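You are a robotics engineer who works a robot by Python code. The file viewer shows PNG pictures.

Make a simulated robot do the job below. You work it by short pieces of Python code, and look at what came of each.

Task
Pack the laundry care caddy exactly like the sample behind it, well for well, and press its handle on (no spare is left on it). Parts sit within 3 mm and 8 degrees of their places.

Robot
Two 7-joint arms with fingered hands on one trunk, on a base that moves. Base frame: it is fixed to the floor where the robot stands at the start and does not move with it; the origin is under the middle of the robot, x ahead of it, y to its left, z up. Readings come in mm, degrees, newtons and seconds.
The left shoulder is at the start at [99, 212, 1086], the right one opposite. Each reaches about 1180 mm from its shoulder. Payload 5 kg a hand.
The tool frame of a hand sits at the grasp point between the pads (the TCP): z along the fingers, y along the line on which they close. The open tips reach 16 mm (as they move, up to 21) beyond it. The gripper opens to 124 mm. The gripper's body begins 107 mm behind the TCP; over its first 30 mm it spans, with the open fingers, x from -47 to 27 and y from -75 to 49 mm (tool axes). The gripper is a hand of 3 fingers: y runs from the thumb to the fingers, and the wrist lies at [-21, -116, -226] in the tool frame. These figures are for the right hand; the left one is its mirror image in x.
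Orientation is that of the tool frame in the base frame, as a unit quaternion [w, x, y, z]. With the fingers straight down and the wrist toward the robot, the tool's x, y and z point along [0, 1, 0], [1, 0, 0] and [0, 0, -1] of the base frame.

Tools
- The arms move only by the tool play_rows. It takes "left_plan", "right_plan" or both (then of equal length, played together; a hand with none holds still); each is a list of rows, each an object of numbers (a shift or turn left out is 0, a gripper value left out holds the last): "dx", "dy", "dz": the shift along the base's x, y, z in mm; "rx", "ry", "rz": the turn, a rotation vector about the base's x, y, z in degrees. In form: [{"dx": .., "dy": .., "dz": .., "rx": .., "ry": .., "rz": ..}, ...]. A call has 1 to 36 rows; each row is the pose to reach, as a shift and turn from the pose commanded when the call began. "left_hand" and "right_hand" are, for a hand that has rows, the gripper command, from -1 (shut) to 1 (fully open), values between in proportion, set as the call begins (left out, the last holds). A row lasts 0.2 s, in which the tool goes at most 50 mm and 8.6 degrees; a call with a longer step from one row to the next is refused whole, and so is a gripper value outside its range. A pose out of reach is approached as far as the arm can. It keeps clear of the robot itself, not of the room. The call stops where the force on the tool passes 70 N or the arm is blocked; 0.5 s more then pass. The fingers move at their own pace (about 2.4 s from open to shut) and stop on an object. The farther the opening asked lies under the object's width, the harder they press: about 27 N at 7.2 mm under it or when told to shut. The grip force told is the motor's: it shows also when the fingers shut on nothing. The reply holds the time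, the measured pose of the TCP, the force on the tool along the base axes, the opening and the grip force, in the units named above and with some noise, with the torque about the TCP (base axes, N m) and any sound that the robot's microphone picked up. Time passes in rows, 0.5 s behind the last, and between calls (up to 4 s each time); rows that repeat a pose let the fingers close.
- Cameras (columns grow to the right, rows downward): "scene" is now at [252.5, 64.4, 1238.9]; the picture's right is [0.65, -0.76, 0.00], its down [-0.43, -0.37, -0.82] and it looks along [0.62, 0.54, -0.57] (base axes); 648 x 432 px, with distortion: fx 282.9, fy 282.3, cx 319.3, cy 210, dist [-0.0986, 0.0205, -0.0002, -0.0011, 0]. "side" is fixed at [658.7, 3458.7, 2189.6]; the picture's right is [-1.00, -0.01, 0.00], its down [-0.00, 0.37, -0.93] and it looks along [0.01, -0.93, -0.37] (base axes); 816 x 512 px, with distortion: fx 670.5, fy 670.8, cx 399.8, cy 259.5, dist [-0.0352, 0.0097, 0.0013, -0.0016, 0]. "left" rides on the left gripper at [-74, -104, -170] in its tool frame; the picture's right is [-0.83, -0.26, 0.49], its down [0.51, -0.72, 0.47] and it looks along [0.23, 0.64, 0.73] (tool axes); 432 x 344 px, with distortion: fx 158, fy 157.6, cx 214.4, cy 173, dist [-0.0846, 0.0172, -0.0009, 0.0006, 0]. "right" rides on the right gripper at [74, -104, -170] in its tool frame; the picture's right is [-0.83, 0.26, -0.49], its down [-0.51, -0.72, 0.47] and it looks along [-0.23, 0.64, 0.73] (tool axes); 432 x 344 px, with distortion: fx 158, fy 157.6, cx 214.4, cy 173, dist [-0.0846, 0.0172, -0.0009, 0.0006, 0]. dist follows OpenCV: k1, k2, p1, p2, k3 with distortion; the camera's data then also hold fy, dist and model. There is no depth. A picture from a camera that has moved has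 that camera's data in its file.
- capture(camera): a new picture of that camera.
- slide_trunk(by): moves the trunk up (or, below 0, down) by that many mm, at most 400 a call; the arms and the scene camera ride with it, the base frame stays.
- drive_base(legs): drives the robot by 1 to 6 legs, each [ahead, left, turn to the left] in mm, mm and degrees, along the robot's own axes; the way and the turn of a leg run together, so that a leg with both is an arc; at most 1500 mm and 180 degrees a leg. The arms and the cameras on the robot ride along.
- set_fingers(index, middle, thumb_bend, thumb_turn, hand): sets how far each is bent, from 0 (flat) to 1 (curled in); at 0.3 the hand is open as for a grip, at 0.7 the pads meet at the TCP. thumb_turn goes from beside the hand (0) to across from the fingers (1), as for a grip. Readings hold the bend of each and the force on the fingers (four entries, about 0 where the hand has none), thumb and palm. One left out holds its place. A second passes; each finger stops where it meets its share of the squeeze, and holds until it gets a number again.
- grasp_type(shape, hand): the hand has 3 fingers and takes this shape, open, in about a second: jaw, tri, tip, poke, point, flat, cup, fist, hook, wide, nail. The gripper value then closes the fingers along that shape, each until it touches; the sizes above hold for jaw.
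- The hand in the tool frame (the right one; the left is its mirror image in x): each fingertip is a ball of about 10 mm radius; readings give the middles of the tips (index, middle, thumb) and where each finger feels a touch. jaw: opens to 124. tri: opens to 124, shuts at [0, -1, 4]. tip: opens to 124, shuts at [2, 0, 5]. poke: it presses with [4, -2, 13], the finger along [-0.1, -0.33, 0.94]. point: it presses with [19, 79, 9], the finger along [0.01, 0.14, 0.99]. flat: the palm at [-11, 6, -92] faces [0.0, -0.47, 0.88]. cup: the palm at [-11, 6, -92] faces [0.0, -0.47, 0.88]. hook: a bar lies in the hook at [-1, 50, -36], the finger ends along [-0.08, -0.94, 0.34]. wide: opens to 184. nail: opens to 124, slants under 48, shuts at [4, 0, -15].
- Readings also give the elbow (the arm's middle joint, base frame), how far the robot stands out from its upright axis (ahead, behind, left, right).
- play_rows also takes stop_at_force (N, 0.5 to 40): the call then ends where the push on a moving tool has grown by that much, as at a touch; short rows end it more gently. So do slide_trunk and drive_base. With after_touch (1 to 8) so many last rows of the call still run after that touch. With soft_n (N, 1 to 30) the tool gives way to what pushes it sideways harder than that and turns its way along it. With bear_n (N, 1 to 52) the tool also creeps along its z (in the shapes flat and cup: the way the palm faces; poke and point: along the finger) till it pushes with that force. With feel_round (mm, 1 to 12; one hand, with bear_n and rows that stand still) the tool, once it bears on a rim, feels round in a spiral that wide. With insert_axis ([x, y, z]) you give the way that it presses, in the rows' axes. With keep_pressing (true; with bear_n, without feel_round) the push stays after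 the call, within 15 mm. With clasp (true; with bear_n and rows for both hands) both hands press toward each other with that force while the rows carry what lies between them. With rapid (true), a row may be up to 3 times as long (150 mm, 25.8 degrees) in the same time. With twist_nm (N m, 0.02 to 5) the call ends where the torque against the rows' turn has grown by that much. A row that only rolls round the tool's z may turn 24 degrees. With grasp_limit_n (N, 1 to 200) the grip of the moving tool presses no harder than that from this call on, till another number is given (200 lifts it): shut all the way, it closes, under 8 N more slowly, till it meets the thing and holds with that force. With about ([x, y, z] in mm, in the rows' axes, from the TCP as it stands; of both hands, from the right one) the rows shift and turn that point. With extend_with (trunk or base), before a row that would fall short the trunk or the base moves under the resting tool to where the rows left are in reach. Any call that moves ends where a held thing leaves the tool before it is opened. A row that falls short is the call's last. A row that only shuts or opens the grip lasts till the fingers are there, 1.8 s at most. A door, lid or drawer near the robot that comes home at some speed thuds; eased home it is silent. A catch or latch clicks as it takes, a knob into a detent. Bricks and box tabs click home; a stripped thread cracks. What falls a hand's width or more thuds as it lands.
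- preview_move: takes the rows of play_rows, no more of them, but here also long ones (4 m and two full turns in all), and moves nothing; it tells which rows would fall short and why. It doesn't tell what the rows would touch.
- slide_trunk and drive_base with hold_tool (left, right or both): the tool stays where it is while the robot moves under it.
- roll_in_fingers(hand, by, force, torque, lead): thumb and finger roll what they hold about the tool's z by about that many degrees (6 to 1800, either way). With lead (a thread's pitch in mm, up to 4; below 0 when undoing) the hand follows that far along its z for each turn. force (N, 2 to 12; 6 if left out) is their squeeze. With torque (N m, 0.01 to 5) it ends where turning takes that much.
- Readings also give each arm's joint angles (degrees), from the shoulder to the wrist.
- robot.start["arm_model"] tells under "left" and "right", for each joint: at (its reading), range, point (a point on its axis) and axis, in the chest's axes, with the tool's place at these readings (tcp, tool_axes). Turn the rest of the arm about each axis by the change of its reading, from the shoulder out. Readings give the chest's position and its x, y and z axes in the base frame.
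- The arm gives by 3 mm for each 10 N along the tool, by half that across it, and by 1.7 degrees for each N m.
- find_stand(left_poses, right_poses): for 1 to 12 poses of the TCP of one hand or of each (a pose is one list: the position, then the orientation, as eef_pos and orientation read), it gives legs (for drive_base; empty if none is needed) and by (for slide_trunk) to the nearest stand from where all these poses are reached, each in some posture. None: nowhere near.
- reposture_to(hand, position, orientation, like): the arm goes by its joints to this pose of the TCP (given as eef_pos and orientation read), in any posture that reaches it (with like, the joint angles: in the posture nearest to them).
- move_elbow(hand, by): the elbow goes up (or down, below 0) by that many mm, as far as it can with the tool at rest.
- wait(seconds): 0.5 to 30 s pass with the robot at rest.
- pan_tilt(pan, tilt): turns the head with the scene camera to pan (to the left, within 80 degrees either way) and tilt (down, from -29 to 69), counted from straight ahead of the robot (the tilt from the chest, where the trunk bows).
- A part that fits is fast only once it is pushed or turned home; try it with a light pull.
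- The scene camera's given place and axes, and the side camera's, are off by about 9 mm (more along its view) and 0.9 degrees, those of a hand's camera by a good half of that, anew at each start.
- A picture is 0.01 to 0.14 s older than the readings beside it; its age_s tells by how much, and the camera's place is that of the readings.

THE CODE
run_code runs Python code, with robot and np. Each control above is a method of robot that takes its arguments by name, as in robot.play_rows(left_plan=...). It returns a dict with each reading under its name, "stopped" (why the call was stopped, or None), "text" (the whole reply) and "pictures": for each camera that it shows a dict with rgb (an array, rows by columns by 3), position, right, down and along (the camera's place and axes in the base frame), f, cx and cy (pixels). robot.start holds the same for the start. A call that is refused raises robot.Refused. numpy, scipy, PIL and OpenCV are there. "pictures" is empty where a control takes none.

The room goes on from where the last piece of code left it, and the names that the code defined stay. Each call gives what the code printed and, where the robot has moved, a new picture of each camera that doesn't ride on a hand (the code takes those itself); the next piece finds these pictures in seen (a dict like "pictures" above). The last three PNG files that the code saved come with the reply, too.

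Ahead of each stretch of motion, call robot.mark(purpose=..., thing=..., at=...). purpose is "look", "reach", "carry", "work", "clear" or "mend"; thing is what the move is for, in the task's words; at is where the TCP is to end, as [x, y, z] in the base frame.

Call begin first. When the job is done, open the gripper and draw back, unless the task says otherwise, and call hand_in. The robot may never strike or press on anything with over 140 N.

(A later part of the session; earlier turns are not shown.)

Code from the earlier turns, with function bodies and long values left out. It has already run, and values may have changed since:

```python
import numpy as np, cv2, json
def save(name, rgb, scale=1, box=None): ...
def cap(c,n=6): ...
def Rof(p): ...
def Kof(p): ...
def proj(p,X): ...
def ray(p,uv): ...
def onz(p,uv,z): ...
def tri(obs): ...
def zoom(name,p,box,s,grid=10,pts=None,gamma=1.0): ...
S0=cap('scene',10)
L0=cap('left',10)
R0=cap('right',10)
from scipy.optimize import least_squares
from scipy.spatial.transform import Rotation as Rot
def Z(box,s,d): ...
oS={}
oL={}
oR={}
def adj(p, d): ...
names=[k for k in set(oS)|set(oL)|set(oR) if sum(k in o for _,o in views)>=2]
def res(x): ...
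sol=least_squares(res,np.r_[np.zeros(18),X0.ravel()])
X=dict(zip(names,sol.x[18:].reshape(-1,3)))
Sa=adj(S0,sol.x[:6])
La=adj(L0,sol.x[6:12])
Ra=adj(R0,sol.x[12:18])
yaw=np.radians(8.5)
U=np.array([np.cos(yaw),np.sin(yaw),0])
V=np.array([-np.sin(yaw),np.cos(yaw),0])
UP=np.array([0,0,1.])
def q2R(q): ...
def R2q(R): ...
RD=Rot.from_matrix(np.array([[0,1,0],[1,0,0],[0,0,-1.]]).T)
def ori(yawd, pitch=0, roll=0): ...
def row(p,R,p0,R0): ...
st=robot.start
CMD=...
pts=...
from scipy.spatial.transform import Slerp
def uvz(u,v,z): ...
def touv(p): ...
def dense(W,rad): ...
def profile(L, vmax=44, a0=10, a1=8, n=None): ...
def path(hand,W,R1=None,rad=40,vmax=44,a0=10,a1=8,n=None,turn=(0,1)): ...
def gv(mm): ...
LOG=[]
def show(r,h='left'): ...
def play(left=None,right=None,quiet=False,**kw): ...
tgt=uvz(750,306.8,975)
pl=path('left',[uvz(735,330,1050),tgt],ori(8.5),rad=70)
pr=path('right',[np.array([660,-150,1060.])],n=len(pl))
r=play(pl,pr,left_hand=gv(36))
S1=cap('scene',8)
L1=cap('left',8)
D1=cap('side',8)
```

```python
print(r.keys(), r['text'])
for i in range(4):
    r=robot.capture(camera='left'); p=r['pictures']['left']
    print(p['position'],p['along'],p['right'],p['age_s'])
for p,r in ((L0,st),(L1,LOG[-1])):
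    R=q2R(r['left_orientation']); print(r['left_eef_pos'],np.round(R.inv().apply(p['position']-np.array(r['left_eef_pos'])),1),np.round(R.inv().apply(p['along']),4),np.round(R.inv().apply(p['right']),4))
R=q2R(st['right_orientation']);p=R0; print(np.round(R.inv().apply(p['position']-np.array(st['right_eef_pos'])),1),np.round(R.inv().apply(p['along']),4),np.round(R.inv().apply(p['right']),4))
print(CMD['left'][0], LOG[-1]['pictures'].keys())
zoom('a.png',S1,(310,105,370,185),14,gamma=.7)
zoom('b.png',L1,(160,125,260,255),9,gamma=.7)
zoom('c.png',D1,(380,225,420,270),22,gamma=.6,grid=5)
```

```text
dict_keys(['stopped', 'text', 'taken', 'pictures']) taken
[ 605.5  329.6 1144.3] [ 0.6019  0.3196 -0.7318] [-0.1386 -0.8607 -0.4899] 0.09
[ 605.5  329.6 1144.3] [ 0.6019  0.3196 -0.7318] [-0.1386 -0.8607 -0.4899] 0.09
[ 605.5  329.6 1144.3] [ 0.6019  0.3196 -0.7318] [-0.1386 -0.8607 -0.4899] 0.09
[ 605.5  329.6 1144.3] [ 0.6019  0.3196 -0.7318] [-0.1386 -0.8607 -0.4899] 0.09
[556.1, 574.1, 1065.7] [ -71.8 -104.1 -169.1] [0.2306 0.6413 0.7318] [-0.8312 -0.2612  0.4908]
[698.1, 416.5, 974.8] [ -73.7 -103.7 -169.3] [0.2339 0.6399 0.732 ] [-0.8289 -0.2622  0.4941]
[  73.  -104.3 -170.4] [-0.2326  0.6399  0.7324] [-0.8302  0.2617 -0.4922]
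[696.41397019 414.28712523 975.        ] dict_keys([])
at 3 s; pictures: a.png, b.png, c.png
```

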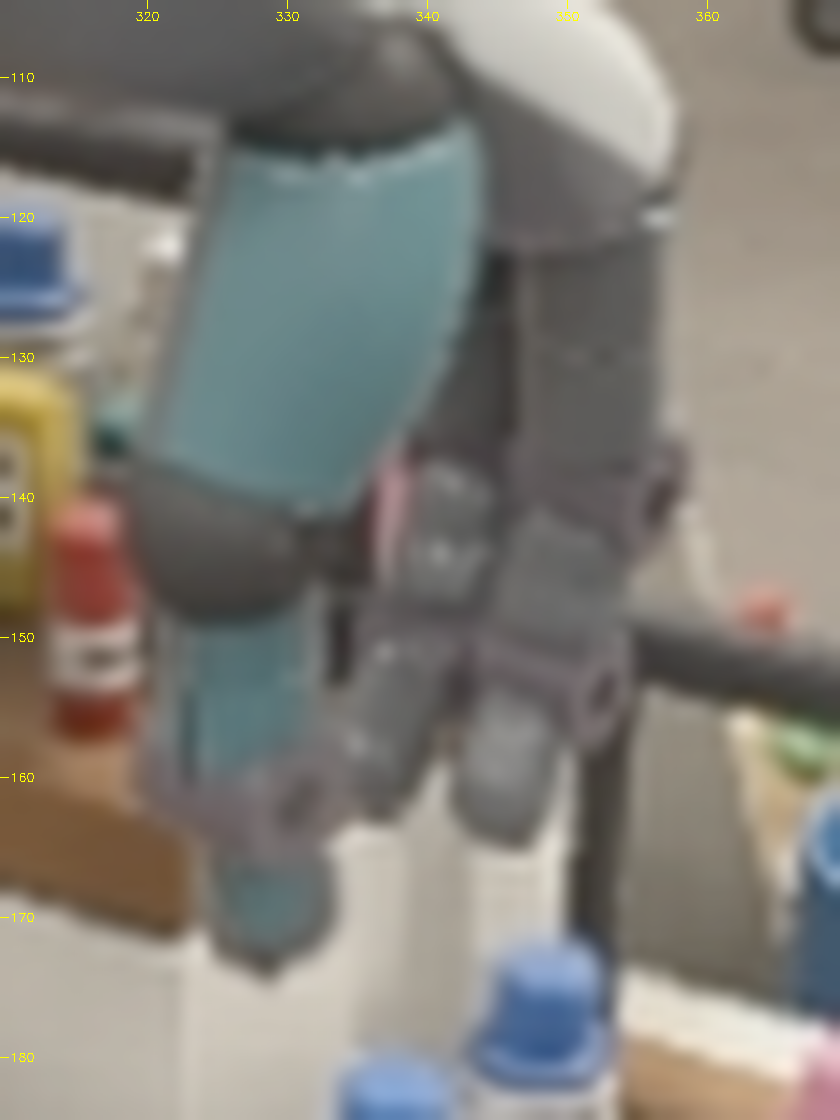

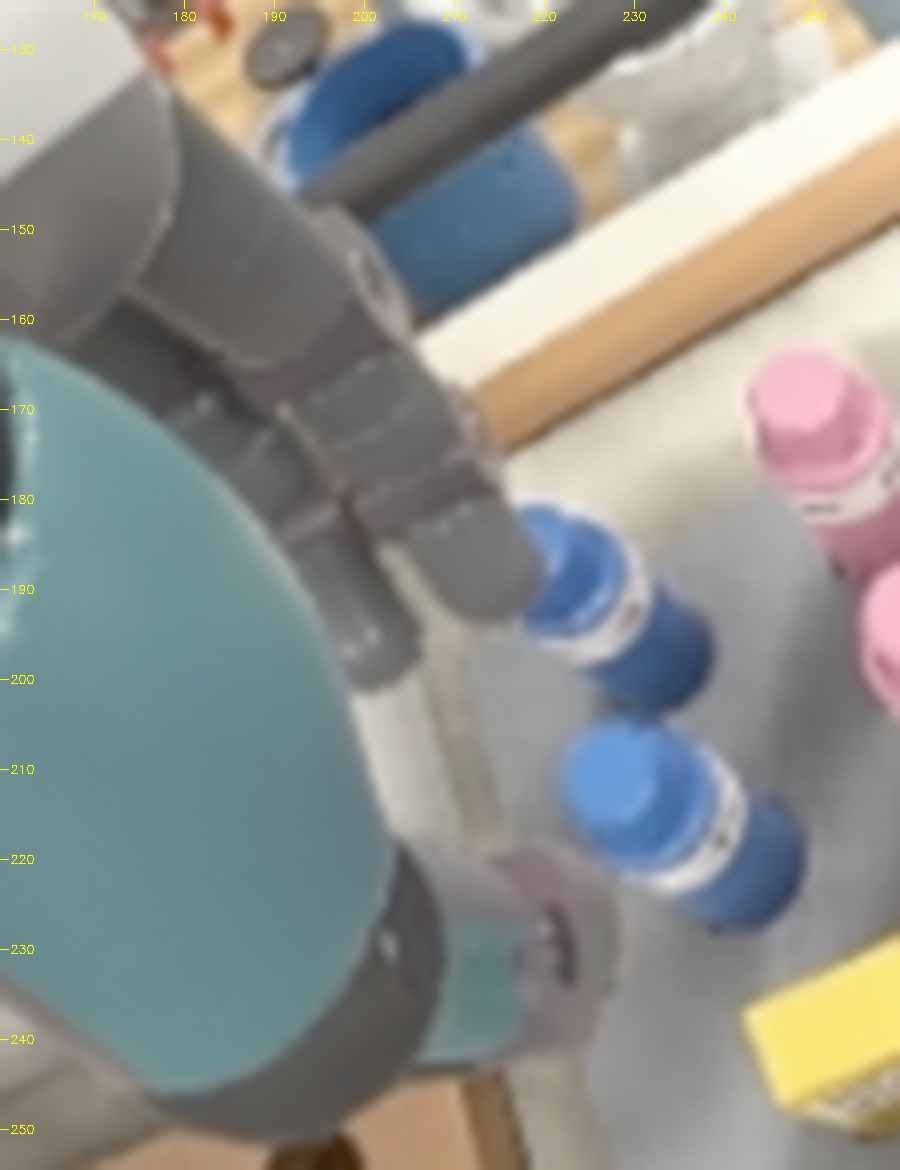

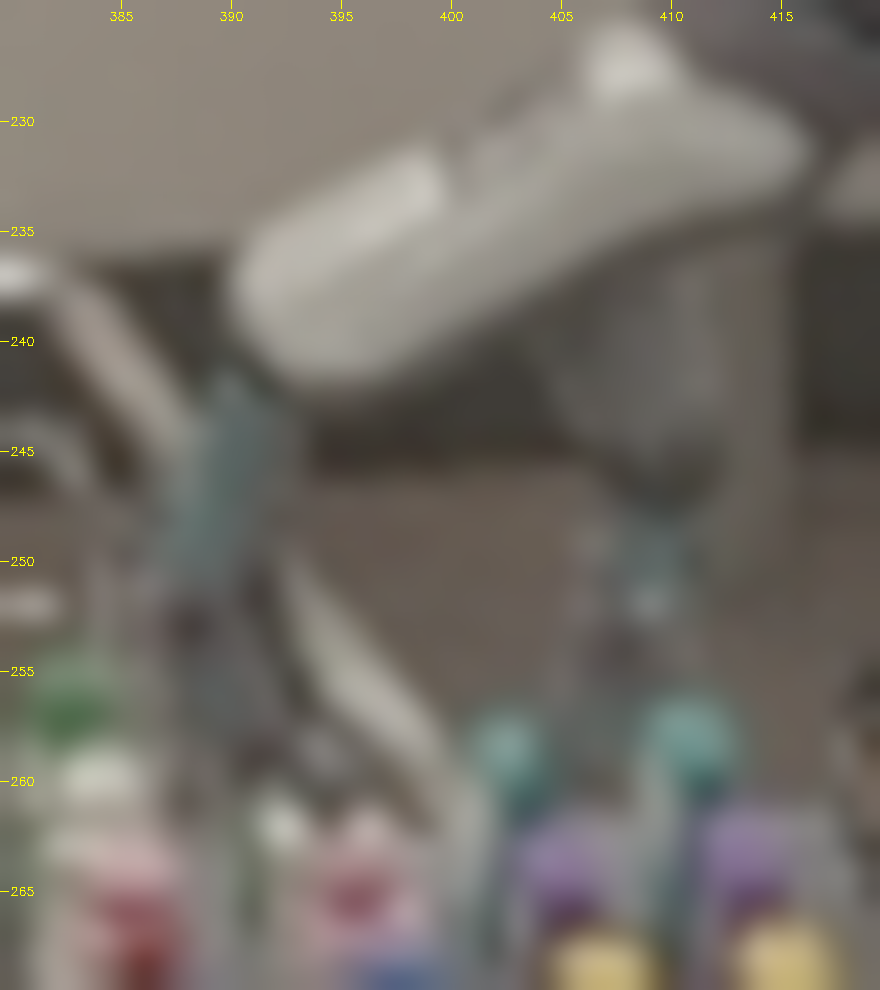

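```python
from scipy.ndimage import map_coordinates, gaussian_filter
def samp(img,uv):
    return np.stack([map_coordinates(img[...,c],[uv[...,1],uv[...,0]],order=3,mode='nearest',prefilter=False) for c in range(3)],-1)
from scipy.ndimage import spline_filter
def prep(p):
    if 'spl' not in p:
        f=p.get('flt',p['rgb'].astype(np.float32))
        p['spl']=np.stack([spline_filter(f[...,c].astype(float),3) for c in range(3)],-1)
    return p['spl']
def contour(kind,size,ang=0,n=40):
    if kind=='c':
        t=np.linspace(0,2*np.pi,n,endpoint=False); N=np.c_[np.cos(t),np.sin(t)]; Q=N*size[0]/2
    else:
        a,b=size[0]/2,size[1]/2; Q=[];N=[]
        for s in (1,-1):
            for t in np.linspace(-.8,.8,12): Q.append([s*a,t*b]);N.append([s,0])
            for t in np.linspace(-.55,.55,6): Q.append([t*a,s*b]);N.append([0,s])
        Q=np.array(Q);N=np.array(N,float)
    c,s=np.cos(np.radians(ang)),np.sin(np.radians(ang)); M=np.array([[c,s],[-s,c]])
    Q=Q@M;N=N@M
    return Q[:,:1]*U+Q[:,1:]*V, N[:,:1]*U+N[:,1:]*V
def edges(p,C,N,w=2.0,mode='any'):
    img=prep(p); a=proj(p,C); T=np.cross(UP,N); t=proj(p,C+T*.2)-a; t/=np.linalg.norm(t,axis=1,keepdims=True)
    n=np.c_[t[:,1],-t[:,0]]; o=proj(p,C+N*.2)-a; n*=np.sign((n*o).sum(1))[:,None]
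    s=np.arange(-w,w+.01,.1); uv=a[:,None]+n[:,None]*s[None,:,None]
    g=samp(img,uv+n[:,None]*.4)-samp(img,uv-n[:,None]*.4)
    if mode=='dark': m=g.sum(-1)/1.73
    elif mode=='bright': m=np.linalg.norm(g,axis=-1)*np.where(g.sum(-1)<15,1,.5)
    else: m=np.linalg.norm(g,axis=-1)
    i=(m*np.exp(-.5*(s/(w*.9))**2)).argmax(1)
    # climb to the local maximum
    for it in range(10):
        j=np.clip(i,1,len(s)-2); ar=np.arange(len(i))
        i=np.where(m[ar,j+1]>m[ar,j],j+1,np.where(m[ar,j-1]>m[ar,j],j-1,j))
    ok=(i>0)&(i<len(s)-1)&(a[:,0]>2)&(a[:,1]>2)&(a[:,0]<img.shape[1]-3)&(a[:,1]<img.shape[0]-3)
    return a+n*s[i][:,None],n,m[np.arange(len(i)),i]*ok
def fitshape(p,c,kind,size,mode='any',ang=0,ws=(3,2,1.3),freeang=False,mask=None):
    c=np.array(c,float); size=np.array(size,float); x=np.zeros(5)
    def model(x):
        sz=size+(x[2:4] if kind=='r' else x[2]); Q,N=contour(kind,sz,ang+(x[4] if freeang else 0)); 
        if mask is not None: k=mask(N);Q=Q[k];N=N[k]
        return c+x[0]*U+x[1]*V+Q,N
    for w in ws:
        C,N=model(x); e,n,m=edges(p,C,N,w,mode); wt=np.clip(m/25,0,1)
        f=lambda y: np.r_[((proj(p,model(y)[0])-e)*n).sum(1)*wt/.15, y[2:4]/.4, y[4]/3,y[:2]/20]
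        so=least_squares(f,x,loss='soft_l1'); x=so.x
    rr=so.fun[:len(wt)]*.15
    cc=c+x[0]*U+x[1]*V
    return dict(c=cc,uv=proj(p,cc)[0],d=x[:2],size=size+(x[2:4] if kind=='r' else x[2]),ang=ang+x[4],rms=float(np.sqrt(np.mean(rr**2))),good=float(np.mean((np.abs(rr)<.35)&(wt>.4))),C=model(x)[0])
W={k:X[k].copy() for k in names if k not in('hL','hR','hRb')}
for i in range(6): W['B%d'%(i+1)]=uvz(731.3,420+40.9*(5-i),869.3)
for i in range(5): W['X%d'%(i+1)]=uvz(681.2,428.2+46.9*(4-i),869.3)
for i in range(7): W['S%d'%(i+1)]=uvz(633.5,417.4+35*(6-i),869.3)
SH={}
for k in W:
    if k[0]=='B': SH[k]=('c',[26.],'dark')
    elif k[0]=='S': SH[k]=('c',[17.],'dark')
    elif k[0]=='X': SH[k]=('r',[16.,36.],'dark')
    elif k[:3] in('blu','pin','whi','gre'): SH[k]=('c',[17.],'bright')
    elif k[0] in 'rok': SH[k]=('c',[16.],'bright')
    elif k[0] in 'ypt': SH[k]=('r',[15.,35.],'bright')
dL=sol.x[6:12].copy(); dS=sol.x[:6].copy(); dR=sol.x[12:18].copy()
def fitall(p,keys,pr=True,ws=(3,2,1.3)):
    out={}
    for k in keys:
        kind,size,mode=SH[k]; f=fitshape(p,W[k],kind,size,mode,ws=ws); out[k]=f
        if pr: print(k,np.round(f['d'],1),np.round(f['size'],1),round(f['rms'],2),round(f['good'],2),end=' | ')
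    return out
def overlay(name,p,F,box,s):
    zoom(name,p,box,s,pts=np.concatenate([proj(p,f['C']) for f in F.values()]))
prep(L1);prep(L0);prep(S0);prep(R0)
L1a=adj(L1,dL)
F1=fitall(L1a,[k for k in SH if k not in('k2','bluB')])
overlay('a.png',L1a,F1,(220,115,432,344),6); overlay('b.png',L1a,F1,(100,230,260,344),8)
```

```text
B3 [ 2.  -0.5] [27.7] 0.08 1.0 | B4 [ 1.8 -0.5] [27.9] 0.09 1.0 | B5 [ 1.8 -0.4] [27.8] 0.08 1.0 | B6 [ 1.3 -0.5] [27.7] 0.2 0.8 | S4 [ 1.8 -0.7] [17.] 0.1 1.0 | S5 [ 1.6 -0.6] [16.9] 0.11 1.0 | S6 [ 1.6 -0.6] [17.1] 0.1 1.0 | S7 [ 1.5 -0.4] [17.1] 0.13 1.0 | X3 [ 2.  -0.8] [16.9 34.9] 0.11 1.0 | X4 [ 1.8 -0.1] [17.  35.3] 0.22 0.97 | X5 [ 1.9 -0.2] [17.2 35.1] 0.11 1.0 | bluF [ 1.3 -0.7] [18.4] 0.3 0.82 | greB [ 2.6 -1.1] [17.1] 0.52 0.57 | greF [ 1.1 -0.2] [15.6] 0.11 1.0 | k1 [0. 0.] [16.] 0.0 0.0 | o1 [1.  0.5] [15.9] 0.18 0.95 | o2 [0.9 0.4] [16.1] 0.29 0.9 | o3 [ 1.2 -0.1] [16.1] 0.22 0.85 | pB [1.4 0.1] [15.4 32.7] 0.13 1.0 | pF [0.2 0.2] [17.4 33.7] 0.14 0.97 | pinB [ 0.7 -0.6] [17.1] 0.16 0.97 | pinF [1.2 0.3] [19.1] 0.22 0.82 | r1 [0.7 0.6] [15.8] 0.31 0.75 | r2 [0.6 0. ] [15.9] 0.3 0.8 | r3 [ 1. -0.] [15.9] 0.31 0.68 | tB [1.4 0. ] [15.4 33.5] 0.13 0.97 | tF [ 0.4 -0.6] [17.3 34.3] 0.2 0.83 | whiB [ 1.  -0.9] [18.5] 0.23 0.75 | whiF [1.3 0.1] [18.2] 0.33 0.62 | yB [1.5 0.1] [15.7 33.8] 0.11 1.0 | yF [ 0.8 -0.6] [17.8 33.7] 0.24 0.92 | B1 [ 2.2 -0.2] [27.5] 0.08 1.0 | B2 [ 2.1 -0.3] [27.7] 0.07 1.0 | X1 [2.1 0. ] [17.  35.3] 0.13 0.94 | X2 [ 2.1 -0.7] [16.9 35. ] 0.1 1.0 | S1 [ 1.9 -1.1] [16.7] 0.05 0.42 | S2 [ 2.1 -0.8] [16.9] 0.08 0.62 | S3 [ 1.8 -0.8] [17.] 0.09 0.88 |
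at 3 s; pictures: a.png, b.png
```

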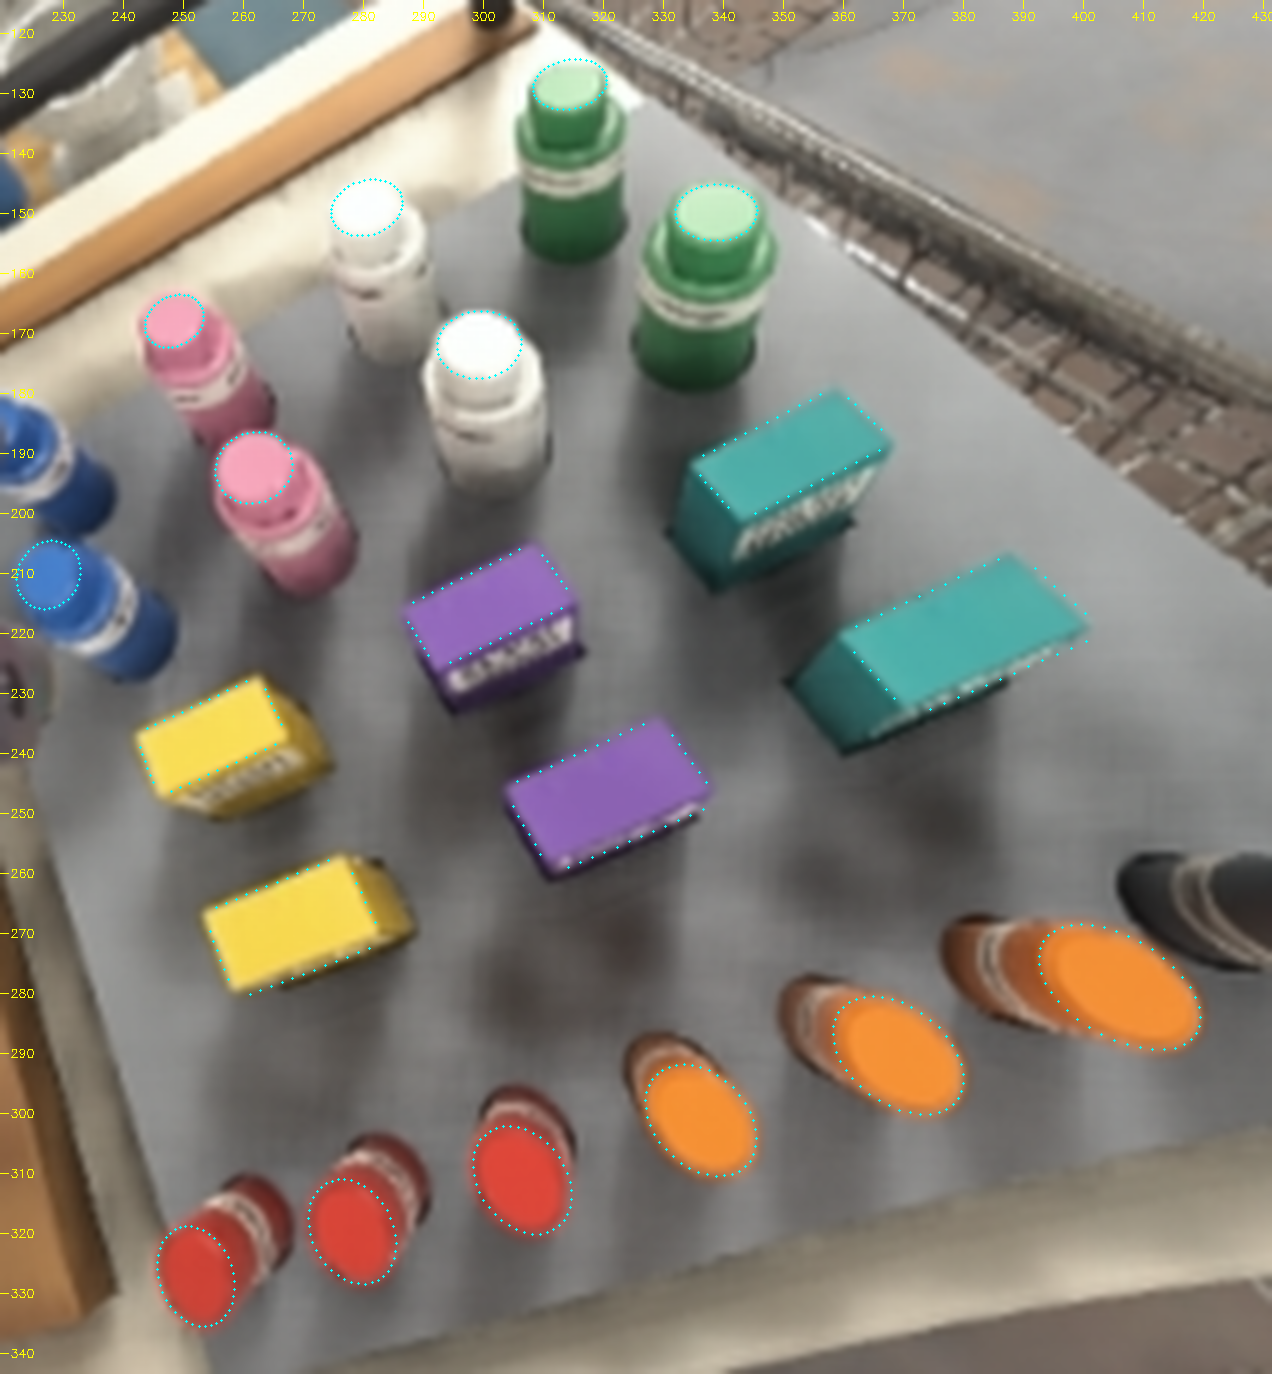

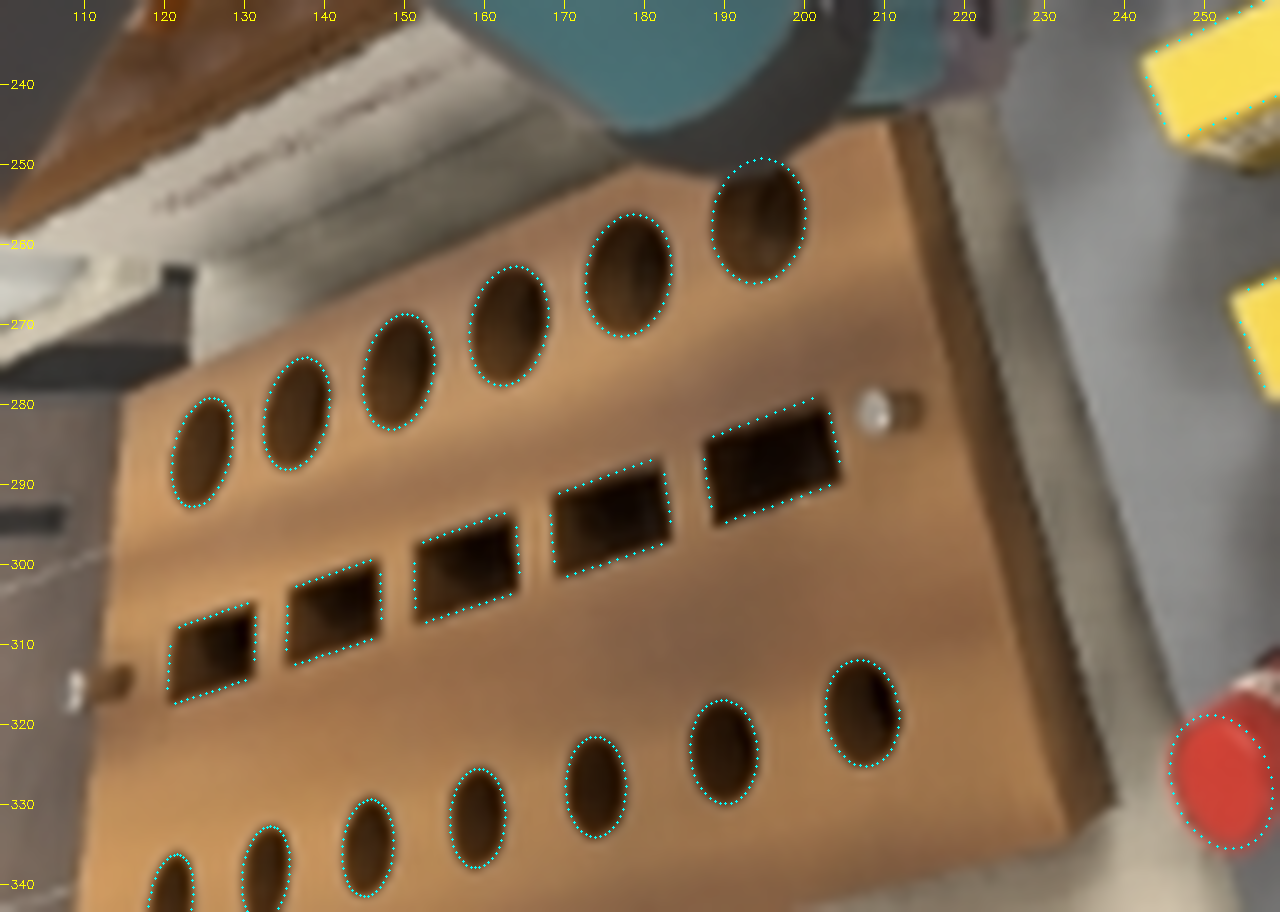

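```python
_edges0=edges
def edges(p,C,N,w=2.0,mode='any'):
    if mode!='first': return _edges0(p,C,N,w,mode)
    img=prep(p); a=proj(p,C); T=np.cross(UP,N); t=proj(p,C+T*.2)-a; t/=np.linalg.norm(t,axis=1,keepdims=True)
    n=np.c_[t[:,1],-t[:,0]]; o=proj(p,C+N*.2)-a; n*=np.sign((n*o).sum(1))[:,None]
    s=np.arange(-w,w+.01,.1); uv=a[:,None]+n[:,None]*s[None,:,None]
    cen=a.mean(0); col=np.median(samp(img,cen+(a-cen)*.45),0)
    d=np.linalg.norm(samp(img,uv)-col,axis=-1)
    g=np.linalg.norm(samp(img,uv+n[:,None]*.4)-samp(img,uv-n[:,None]*.4),axis=-1)
    E=[];M=[]
    for i in range(len(a)):
        js=[j for j in range(1,len(s)-1) if g[i,j]>=g[i,j-1] and g[i,j]>g[i,j+1] and g[i,j]>13 and d[i,min(j+6,len(s)-1)]>d[i,max(j-6,0)]+12]
        inside=2<a[i,0]<img.shape[1]-3 and 2<a[i,1]<img.shape[0]-3
        if js and inside: E.append(a[i]+n[i]*s[js[0]]); M.append(g[i,js[0]])
        else: E.append(a[i]); M.append(0)
    return np.array(E),n,np.array(M)
for k in SH:
    if k[0]=='B': SH[k]=('c',[27.8],'dark')
    elif k[0]=='S': SH[k]=('c',[17.],'dark')
    elif k[0]=='X': SH[k]=('r',[17.,35.2],'dark')
    elif k[:3] in('blu','pin','whi','gre'): SH[k]=('c',[16.],'first')
    elif k[0] in 'rok': SH[k]=('c',[15.5],'first')
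    elif k[0] in 'ypt': SH[k]=('r',[15.5,33.5],'first')
for k,f in F1.items():
    if k!='k1': W[k]=f['c']
F1=fitall(L1a,[k for k in SH if k not in('k2','k1','bluB')],ws=(2,1.5,1.3))
overlay('a.png',L1a,F1,(220,115,432,344),6)
print()
for k,f in F1.items(): pass
W0={k:(X[k] if k in X else W[k]-1.9*U+.5*V) for k in SH}
Wk=dict(W); W.update(W0)
F0=fitall(La,[k for k in SH if k in oL],ws=(2,1.5,1.3)); print()
FS=fitall(Sa,[k for k in SH if k[0] in 'BXS'],ws=(2,1.5,1.3)); print()
FR=fitall(Ra,[k for k in SH if k in oR],ws=(2,1.5,1.3))
W.update(Wk)
overlay('b.png',La,F0,(205,75,432,255),6)
```

```text
B3 [-0. -0.] [27.7] 0.07 1.0 | B4 [-0. -0.] [27.9] 0.09 1.0 | B5 [-0.  0.] [27.9] 0.08 1.0 | B6 [0.1 0. ] [27.8] 0.2 0.8 | S4 [-0. -0.] [17.] 0.11 1.0 | S5 [0. 0.] [17.] 0.11 1.0 | S6 [ 0. -0.] [17.1] 0.09 1.0 | S7 [0. 0.] [17.1] 0.12 1.0 | X3 [0. 0.] [17.  34.8] 0.1 1.0 | X4 [ 0. -0.] [17.1 35.1] 0.22 0.97 | X5 [ 0. -0.] [17.2 35.1] 0.11 1.0 | bluF [-0. -0.] [18.4] 0.3 0.8 | greB [-0.5  0.9] [15.5] 0.3 0.7 | greF [0. 0.] [15.6] 0.11 1.0 | o1 [-0.  0.] [15.9] 0.19 0.93 | o2 [-0.  0.] [16.1] 0.24 0.88 | o3 [ 0. -0.] [16.1] 0.22 0.85 | pB [0. 0.] [15.4 32.6] 0.14 1.0 | pF [ 1.3 -0.1] [14.9 33.7] 0.17 0.92 | pinB [0.3 0. ] [17.4] 0.28 0.8 | pinF [-0.  0.] [19.1] 0.22 0.8 | r1 [-0.1 -0. ] [15.7] 0.16 0.9 | r2 [-0.1  0. ] [15.8] 0.29 0.72 | r3 [0.2 0.3] [15.8] 0.38 0.75 | tB [-0.1  0. ] [15.3 33.4] 0.12 1.0 | tF [1.1 0.5] [15.1 33.3] 0.24 0.89 | whiB [ 0. -0.] [18.6] 0.2 0.65 | whiF [-0.  -0.1] [18.2] 0.34 0.57 | yB [-0. -0.] [15.7 33.8] 0.1 1.0 | yF [1. 0.] [15.9 33.7] 0.23 0.89 | B1 [ 0. -0.] [27.6] 0.08 1.0 | B2 [-0. -0.] [27.8] 0.07 1.0 | X1 [0. 0.] [17.  35.1] 0.13 0.94 | X2 [-0. -0.] [17.  34.9] 0.1 1.0 | S1 [ 0. -0.] [16.7] 0.05 0.42 | S2 [-0.  0.] [16.9] 0.07 0.62 | S3 [ 0.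 -0.] [17.] 0.09 0.88 | 
B3 [0.4 0.2] [27.2] 0.08 1.0 | B4 [ 0.3 -0.1] [27.3] 0.12 1.0 | B5 [ 0.3 -0.1] [27.5] 0.11 1.0 | B6 [ 0.2 -0.2] [27.6] 0.09 1.0 | S4 [ 0.2 -0.1] [16.6] 0.11 1.0 | S5 [ 0.3 -0. ] [16.7] 0.12 1.0 | S6 [ 0.4 -0.1] [16.7] 0.1 1.0 | S7 [0.3 0.1] [16.6] 0.08 1.0 | X3 [0.4 0.2] [16.7 34.7] 0.08 1.0 | X4 [0.5 0. ] [16.7 34.4] 0.09 1.0 | X5 [0.4 0.2] [16.8 34.2] 0.06 1.0 | bluB [-0.6 -0.4] [16.1] 0.32 0.75 | bluF [0.5 0.6] [17.4] 0.36 0.75 | greB [ 2.1 -0.9] [16.7] 0.14 1.0 | greF [ 1.  -0.1] [16.3] 0.17 0.95 | k1 [ 0.1 -0.6] [15.9] 0.38 0.7 | k2 [-0.4 -1.4] [15.8] 0.15 0.45 | o1 [-0.2 -0.5] [14.6] 0.33 0.75 | o2 [ 0.3 -0. ] [15.7] 0.17 0.93 | o3 [ 0.3 -0.7] [15.7] 0.28 0.85 | pB [ 0.5 -0.2] [15.6 34.7] 0.15 0.97 | pF [0.2 0.1] [15.3 34.1] 0.15 0.97 | pinB [2. 1.] [16.8] 0.48 0.47 | pinF [0.5 0.4] [17.3] 0.15 1.0 | r1 [0.2 0.1] [13.5] 0.22 0.97 | r2 [-0.4 -0.3] [13.2] 0.43 0.62 | r3 [ 0.4 -0.4] [14.] 0.1 1.0 | tB [0.4 0.2] [15.2 33.3] 0.21 0.94 | tF [ 0.4 -0.1] [15.  33.5] 0.08 1.0 | whiB [1.7 0.3] [18.2] 0.31 0.68 | whiF [0.6 1. ] [18.9] 0.13 1.0 | yB [0.5 0.6] [15.9 33.9] 0.05 1.0 | yF [ 0.7 -0.1] [15.7 33.9] 0.23 0.94 | 
B3 [0.1 0.5] [27.1] 0.11 1.0 | B4 [-0.2  0.3] [26.6] 0.1 1.0 | B5 [0.  0.4] [27.] 0.1 1.0 | B6 [0.2 0.3] [27.7] 0.09 1.0 | S4 [-0.1  0.3] [16.2] 0.09 1.0 | S5 [0.2 0.2] [15.6] 0.06 1.0 | S6 [0.2 0.6] [16.3] 0.08 1.0 | S7 [-0.3  0.2] [16.3] 0.07 1.0 | X3 [0.4 0.8] [16.8 34.9] 0.11 1.0 | X4 [0.3 0.4] [17.  35.3] 0.1 1.0 | X5 [0.1 0.4] [16.7 35. ] 0.13 0.97 | B1 [-0.1  0.4] [26.6] 0.09 1.0 | B2 [0.1 0.9] [26.7] 0.1 1.0 | X1 [0.3 0.5] [17.  35.1] 0.14 0.97 | X2 [-0.1  1.3] [16.8 35. ] 0.11 1.0 | S1 [0.1 1. ] [15.8] 0.07 1.0 | S2 [-0.1  1. ] [16.] 0.12 1.0 | S3 [0.4 1.1] [16.6] 0.11 1.0 | 
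bluB [0.7 0. ] [17.] 0.46 0.55 | greB [ 0.2 -0.3] [18.4] 0.32 0.88 | greF [-0.2 -0.3] [18.5] 0.27 0.8 | k1 [0.2 0.1] [15.8] 0.23 0.85 | k2 [-0.5 -0.2] [15.8] 0.22 0.88 | o3 [ 0.2 -0.3] [15.7] 0.32 0.65 | pB [ 0.3 -0.1] [15.1 33.3] 0.16 0.94 | pinB [-0.2 -0.2] [18.9] 0.22 0.9 | pinF [-0.1  0.3] [18.8] 0.12 0.97 | tB [0.4 0. ] [15.1 33.3] 0.11 1.0 | tF [ 0.3 -0.4] [15.4 33.4] 0.45 0.67 | whiB [-0.1 -0.7] [19.2] 0.26 0.85 | whiF [0.  0.3] [19.2] 0.22 0.95 |
at 3 s; pictures: a.png, b.png
```

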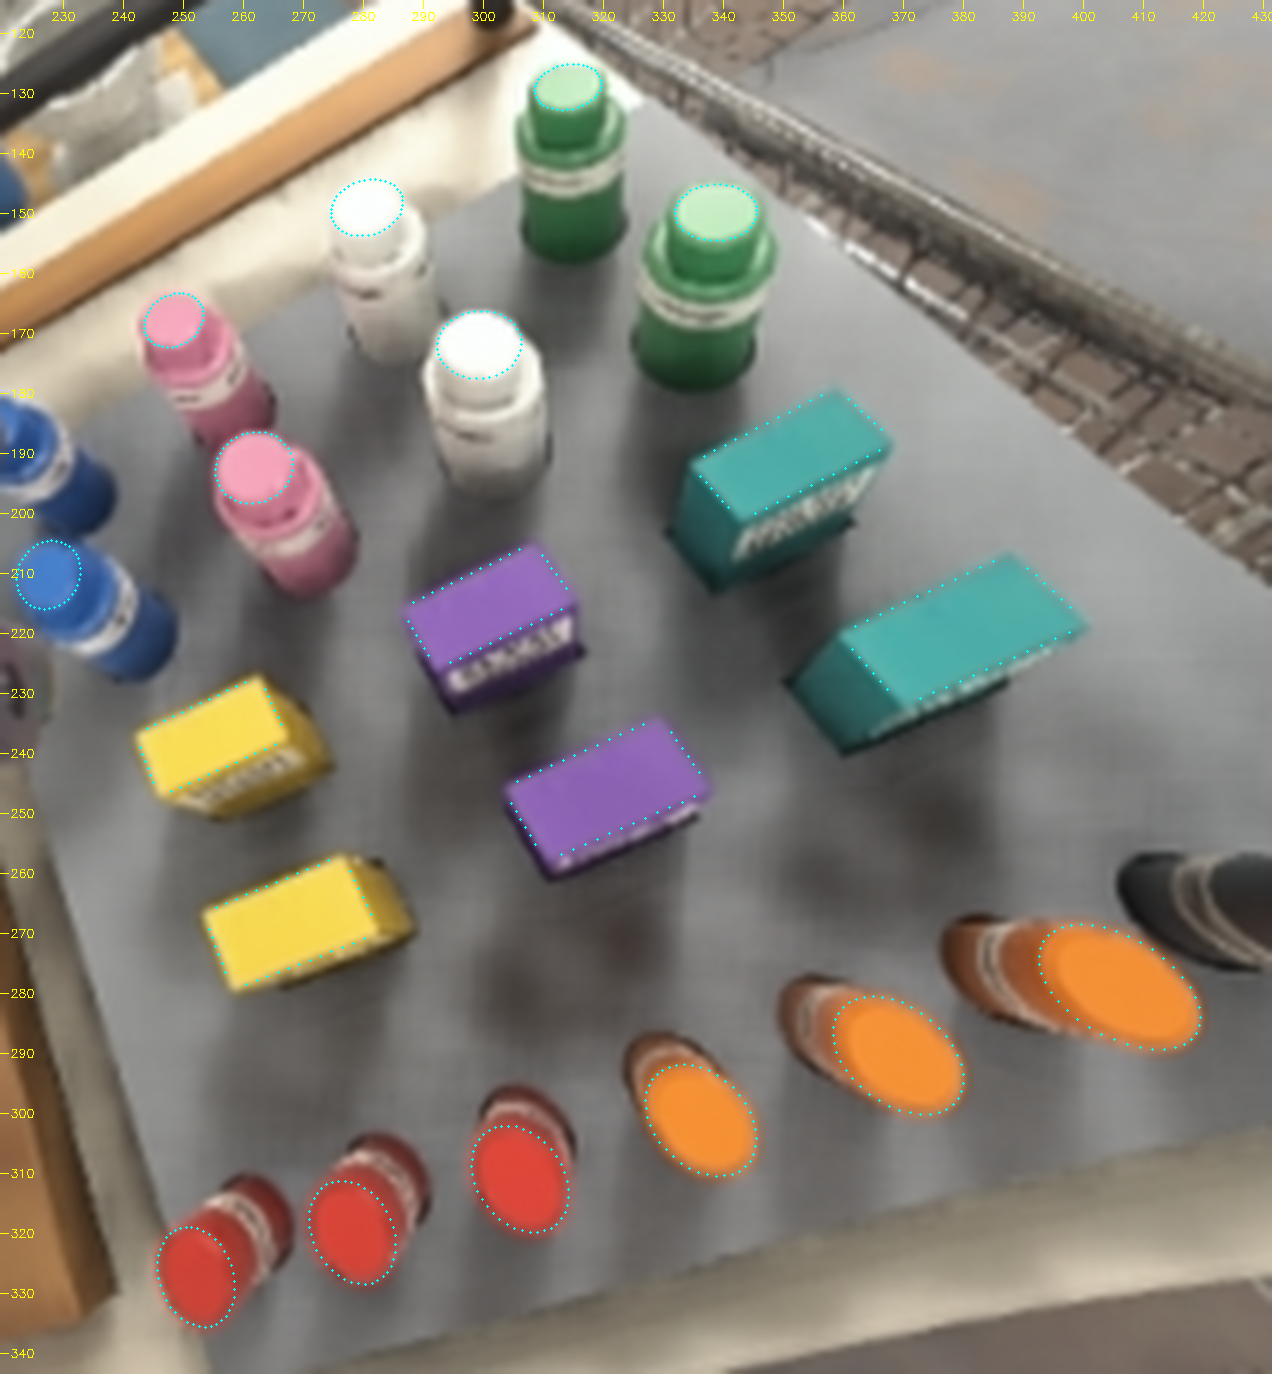

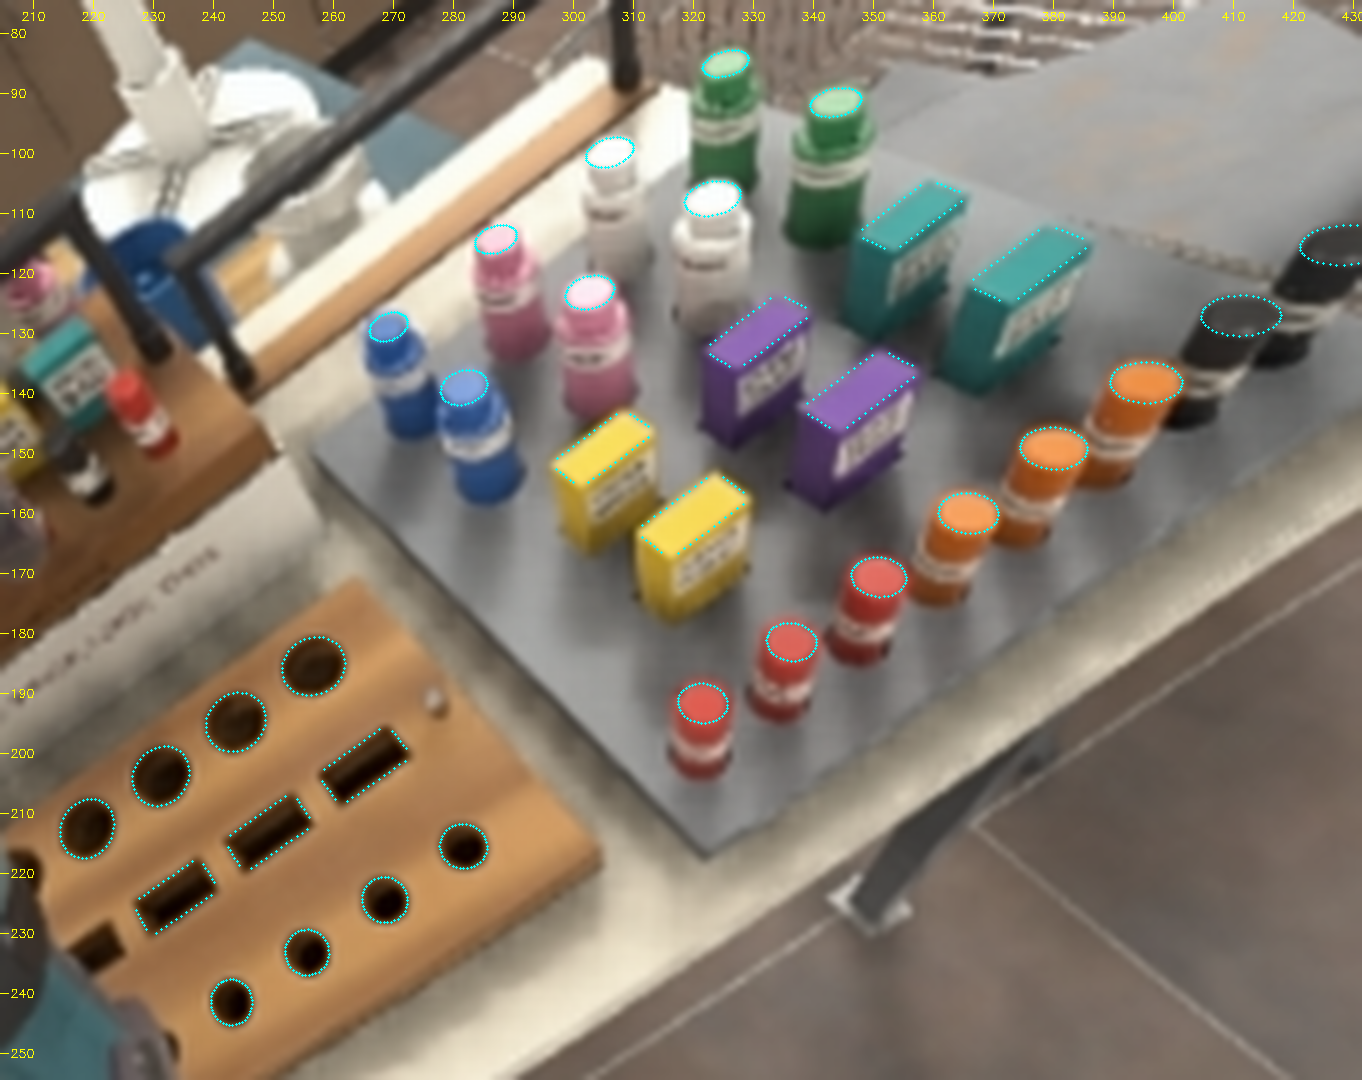

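```python
OBS=[]  # (picture, {name:(uv,sigma)})
def toobs(F,base=.12):
    o={}
    for k,f in F.items():
        if f['good']>=.85: o[k]=(f['uv'],base if k[0] in 'BXS' else base*2)
        elif f['good']>=.55: o[k]=(f['uv'],base*4)
    return o
def merge(man,F,sig=.45):
    o={k:(v,sig) for k,v in man.items()}; o.update({k:v for k,v in toobs(F).items()}); return o
oL1=Z((100,230),8,dict(PR=(876,410),PL=(76,690),CFR=(1066,836)))
OBS=[(S0,merge(oS,FS)),(L0,merge(oL,F0)),(R0,merge(oR,FR)),(L1,merge(oL1,F1))]
CAL={'scene':dS,'left':dL,'right':dR}
def bundle(verbose=True,jit=(.15,.03)):
    global PTS
    cnt={}
    for p,o in OBS:
        for k in o: cnt[k]=cnt.get(k,0)+1
    nm=sorted(k for k in cnt if cnt[k]>=2 and k not in('sw','sFR'))
    X0=np.array([tri([(adj(p,CAL[p['cam']]),o[k][0]) for p,o in OBS if k in o])[0] for k in nm]); ix={k:i for i,k in enumerate(nm)}
    G=[[k for k in nm if k in('r1','r2','r3','o1','o2','o3','k1','k2')],[k for k in nm if k in('yF','yB','pF','pB','tF','tB')],[k for k in nm if k[:3] in('blu','pin','whi','gre')],[k for k in nm if k[0] in 'BXSC'],[k for k in nm if k[0]=='T'],[k for k in nm if k in('PL','PR')]]
    cams=['scene','left','right']; nv=len(OBS)
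    def res(x,split=False):
        r=[];P=x[18+6*nv:].reshape(-1,3)
        for i,(p,o) in enumerate(OBS):
            j=cams.index(p['cam']); d=x[6*j:6*j+6]+x[18+6*i:24+6*i]; q=adj(p,d); ks=[k for k in o if k in ix]
            r.append(((proj(q,P[[ix[k] for k in ks]])-np.array([o[k][0] for k in ks]))/np.array([o[k][1] for k in ks])[:,None]).ravel())
        if split: return r
        for j in range(3): r.append(x[6*j:6*j+6]/np.array([5,5,7,.5,.5,.5])/(1 if j==0 else .55))
        r.append((x[18:18+6*nv].reshape(-1,6)/np.array([jit[0]]*3+[jit[1]]*3)).ravel())
        for g in G:
            if g: z=P[[ix[k] for k in g],2]; r.append((z-z.mean())/.1)
        return np.concatenate(r)
    so=least_squares(res,np.r_[np.concatenate([CAL[c] for c in cams]),np.zeros(6*nv),X0.ravel()],loss='soft_l1',f_scale=2,x_scale='jac')
    cov=np.linalg.inv(so.jac.T@so.jac); sd=np.sqrt(np.diag(cov))
    for j,c in enumerate(cams): CAL[c]=so.x[6*j:6*j+6]; print(c,np.round(CAL[c],2),'+-',np.round(sd[6*j:6*j+6],2))
    print('jit',np.round(so.x[18:18+6*nv].reshape(-1,6),2).tolist())
    print('rms',[round(float(np.sqrt(np.mean(r**2))),2) for r in res(so.x,True)])
    PTS=dict(zip(nm,so.x[18+6*nv:].reshape(-1,3)))
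    if verbose:
        for k in nm: print(k,np.round(touv(PTS[k]),1),end='; ')
    return so
so=bundle()
def cal(p): return adj(p,CAL[p['cam']])
# tool pose from the camera's own pose data
MR=np.array([[-0.8302,-0.2617,0.4922],[0.5067,-0.7226,0.4702],[0.2326,0.6399,0.7324]]); u_,s_,vt_=np.linalg.svd(MR); MR=u_@vt_
MP=np.array([-73.6,-104.1,-170.0])
def toolof(p):
    R=Rof(p).T@MR; return p['position']-R@MP,R
print(); 
for p in (L0,L1): t,R=toolof(p); print(np.round(t,1),np.round(touv(t),1),np.round(R,4))
t,R=toolof(L1)
a=Z((310,105),14,dict(pip=(657,497),dip=(602,692),tip=(295,803),it=(500,790),mt=(375,770)))
b=Z((160,125),9,dict(pip=(368,275),dip=(470,425),tip=(560,945),it=(478,570),mt=(375,645)))
for k in a:
    x,e=tri([(cal(S1),a[k]),(cal(L1),b[k])]); print(k,np.round(R.T@(x-t),1),e)
```

```text
scene [-2.3  -0.28 -2.05 -0.46  0.84  1.25] +- [2.44 2.26 2.73 0.12 0.12 0.1 ]
left [-0.4  -0.22  1.2   0.19  0.26  0.33] +- [1.9  1.85 2.35 0.11 0.09 0.1 ]
right [-0.13  0.3  -0.28  0.26 -0.1  -0.45] +- [2.01 1.99 2.44 0.2  0.21 0.2 ]
jit [[-0.0, -0.0, -0.0, -0.0, 0.0, 0.0], [-0.02, -0.02, 0.0, -0.02, 0.0, -0.02], [-0.0, 0.0, -0.0, 0.0, -0.0, -0.0], [0.01, 0.02, -0.0, 0.02, 0.0, 0.02]]
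rms [0.48, 0.58, 0.5, 0.31]
B1 [731.9 626.6 867.7]; B2 [731.9 585.5 867.7]; B3 [731.9 544.1 867.7]; B4 [731.9 502.9 867.7]; B5 [731.9 462.  867.7]; B6 [731.8 420.7 867.7]; CBR [754.9 379.9 867.7]; CFL [606.2 664.3 867.7]; CFR [607.3 380.4 867.7]; PL [682.  655.2 881.7]; PR [681.9 391.9 881.7]; S2 [633.5 593.7 867.7]; S3 [633.5 558.4 867.7]; S4 [633.5 523.2 867.7]; S5 [633.6 488.1 867.7]; S6 [633.6 453.  867.7]; S7 [633.6 418.  867.7]; TBR [838.6  80.3 859.6]; TFL [587.8 354.4 859.6]; TFR [589.4  80.3 859.6]; X1 [681.6 617.9 867.7]; X2 [681.6 570.4 867.7]; X3 [681.7 523.1 867.7]; X4 [681.7 476.2 867.7]; X5 [681.8 429.1 867.7]; bluB [810.9 306.7 925.1]; bluF [759.2 307.2 925.1]; greB [811.2 127.5 925.1]; greF [759.5 127.3 925.1]; hL [911.  348.9 941.9]; hR [913.7  89.2 942.2]; hRb [914.5  87.7 852.2]; k1 [615.2 134.7 906.9]; k2 [615.5 102.1 906.9]; o1 [615.1 233.5 906.9]; o2 [615.1 200.6 906.9]; o3 [615.1 167.5 906.9]; pB [709.4 217.3 909.7]; pF [667.4 217.4 909.7]; pinB [810.7 246.9 925.1]; pinF [759.  247.1 925.1]; r1 [615.  332.7 906.9]; r2 [614.9 299.5 906.9]; r3 [615.1 266.3 906.9]; sFRb [799.  376.1 915.2]; sH [ 870.7  385.6 1034.3]; sHb [875.2 387.6 938.9]; sk [821.2 445.  977.4]; sr [823.5 411.  979.3]; st [870.6 423.  981.3]; sy [869.6 467.7 982.6]; tB [709.4 147.4 909.7]; tF [667.4 147.4 909.7]; whiB [811.  187.3 925.1]; whiF [759.2 187.3 925.1]; yB [709.4 287.4 909.7]; yF [667.2 287.3 909.7]; 
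[ 556.4  575.5 1064.8] [ 635.4  486.9 1064.8] [[ 5.e-04  1.e+00  5.e-04]
 [ 1.e+00 -5.e-04 -1.e-03]
 [-1.e-03  5.e-04 -1.e+00]]
[698.4 416.8 974.3] [752.4 309.  974.3] [[-0.1434  0.9897  0.0028]
 [ 0.9897  0.1434 -0.0032]
 [-0.0036  0.0023 -1.    ]]
pip [-23.5  41.8 -45.8] [array([-0.,  0.]), array([ 0., -0.])]
dip [-19.3  36.9 -13.8] [array([ 0.1, -0. ]), array([-0.1,  0.2])]
tip [-13.1 -46.3 -24.2] [array([0.1, 0. ]), array([-0.2,  0.2])]
it [-8.1 24.   1.4] [array([-0.1, -0. ]), array([ 0.1, -0.2])]
mt [13.5 22.1  2.9] [array([0.1, 0. ]), array([-0.1,  0.1])]
at 3 s; pictures: none, as the robot has not moved
```

```python
def sphere_outline(p,c,r=10,n=40):
    d=c-p['position']; d/=np.linalg.norm(d); a=np.cross(d,UP); a/=np.linalg.norm(a); b=np.cross(d,a)
    t=np.linspace(0,2*np.pi,n,endpoint=False); return proj(p,c+r*(np.cos(t)[:,None]*a+np.sin(t)[:,None]*b))
def circ(c,dia,n=40): return np.array(c)+contour('c',[dia],0,n)[0]
t,R=toolof(L1); tips=[t+R@np.array(x) for x in LOG[-1]['left_fingertips']]
zoom('a.png',cal(L1),(185,170,255,245),14,gamma=.7,pts=np.concatenate([sphere_outline(cal(L1),c) for c in tips]))
zoom('b.png',cal(S1),(315,145,360,182),22,gamma=.7,pts=np.concatenate([sphere_outline(cal(S1),c) for c in tips]))
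g=PTS['greF']
zoom('c.png',cal(L1),(315,138,360,186),22,gamma=.7,pts=proj(cal(L1),np.concatenate([circ(g,16),circ(g-13*UP,16),circ(g-13*UP,26),circ(g-65.5*UP,26)])))
```

```text
at 3 s; pictures: a.png, b.png, c.png
```

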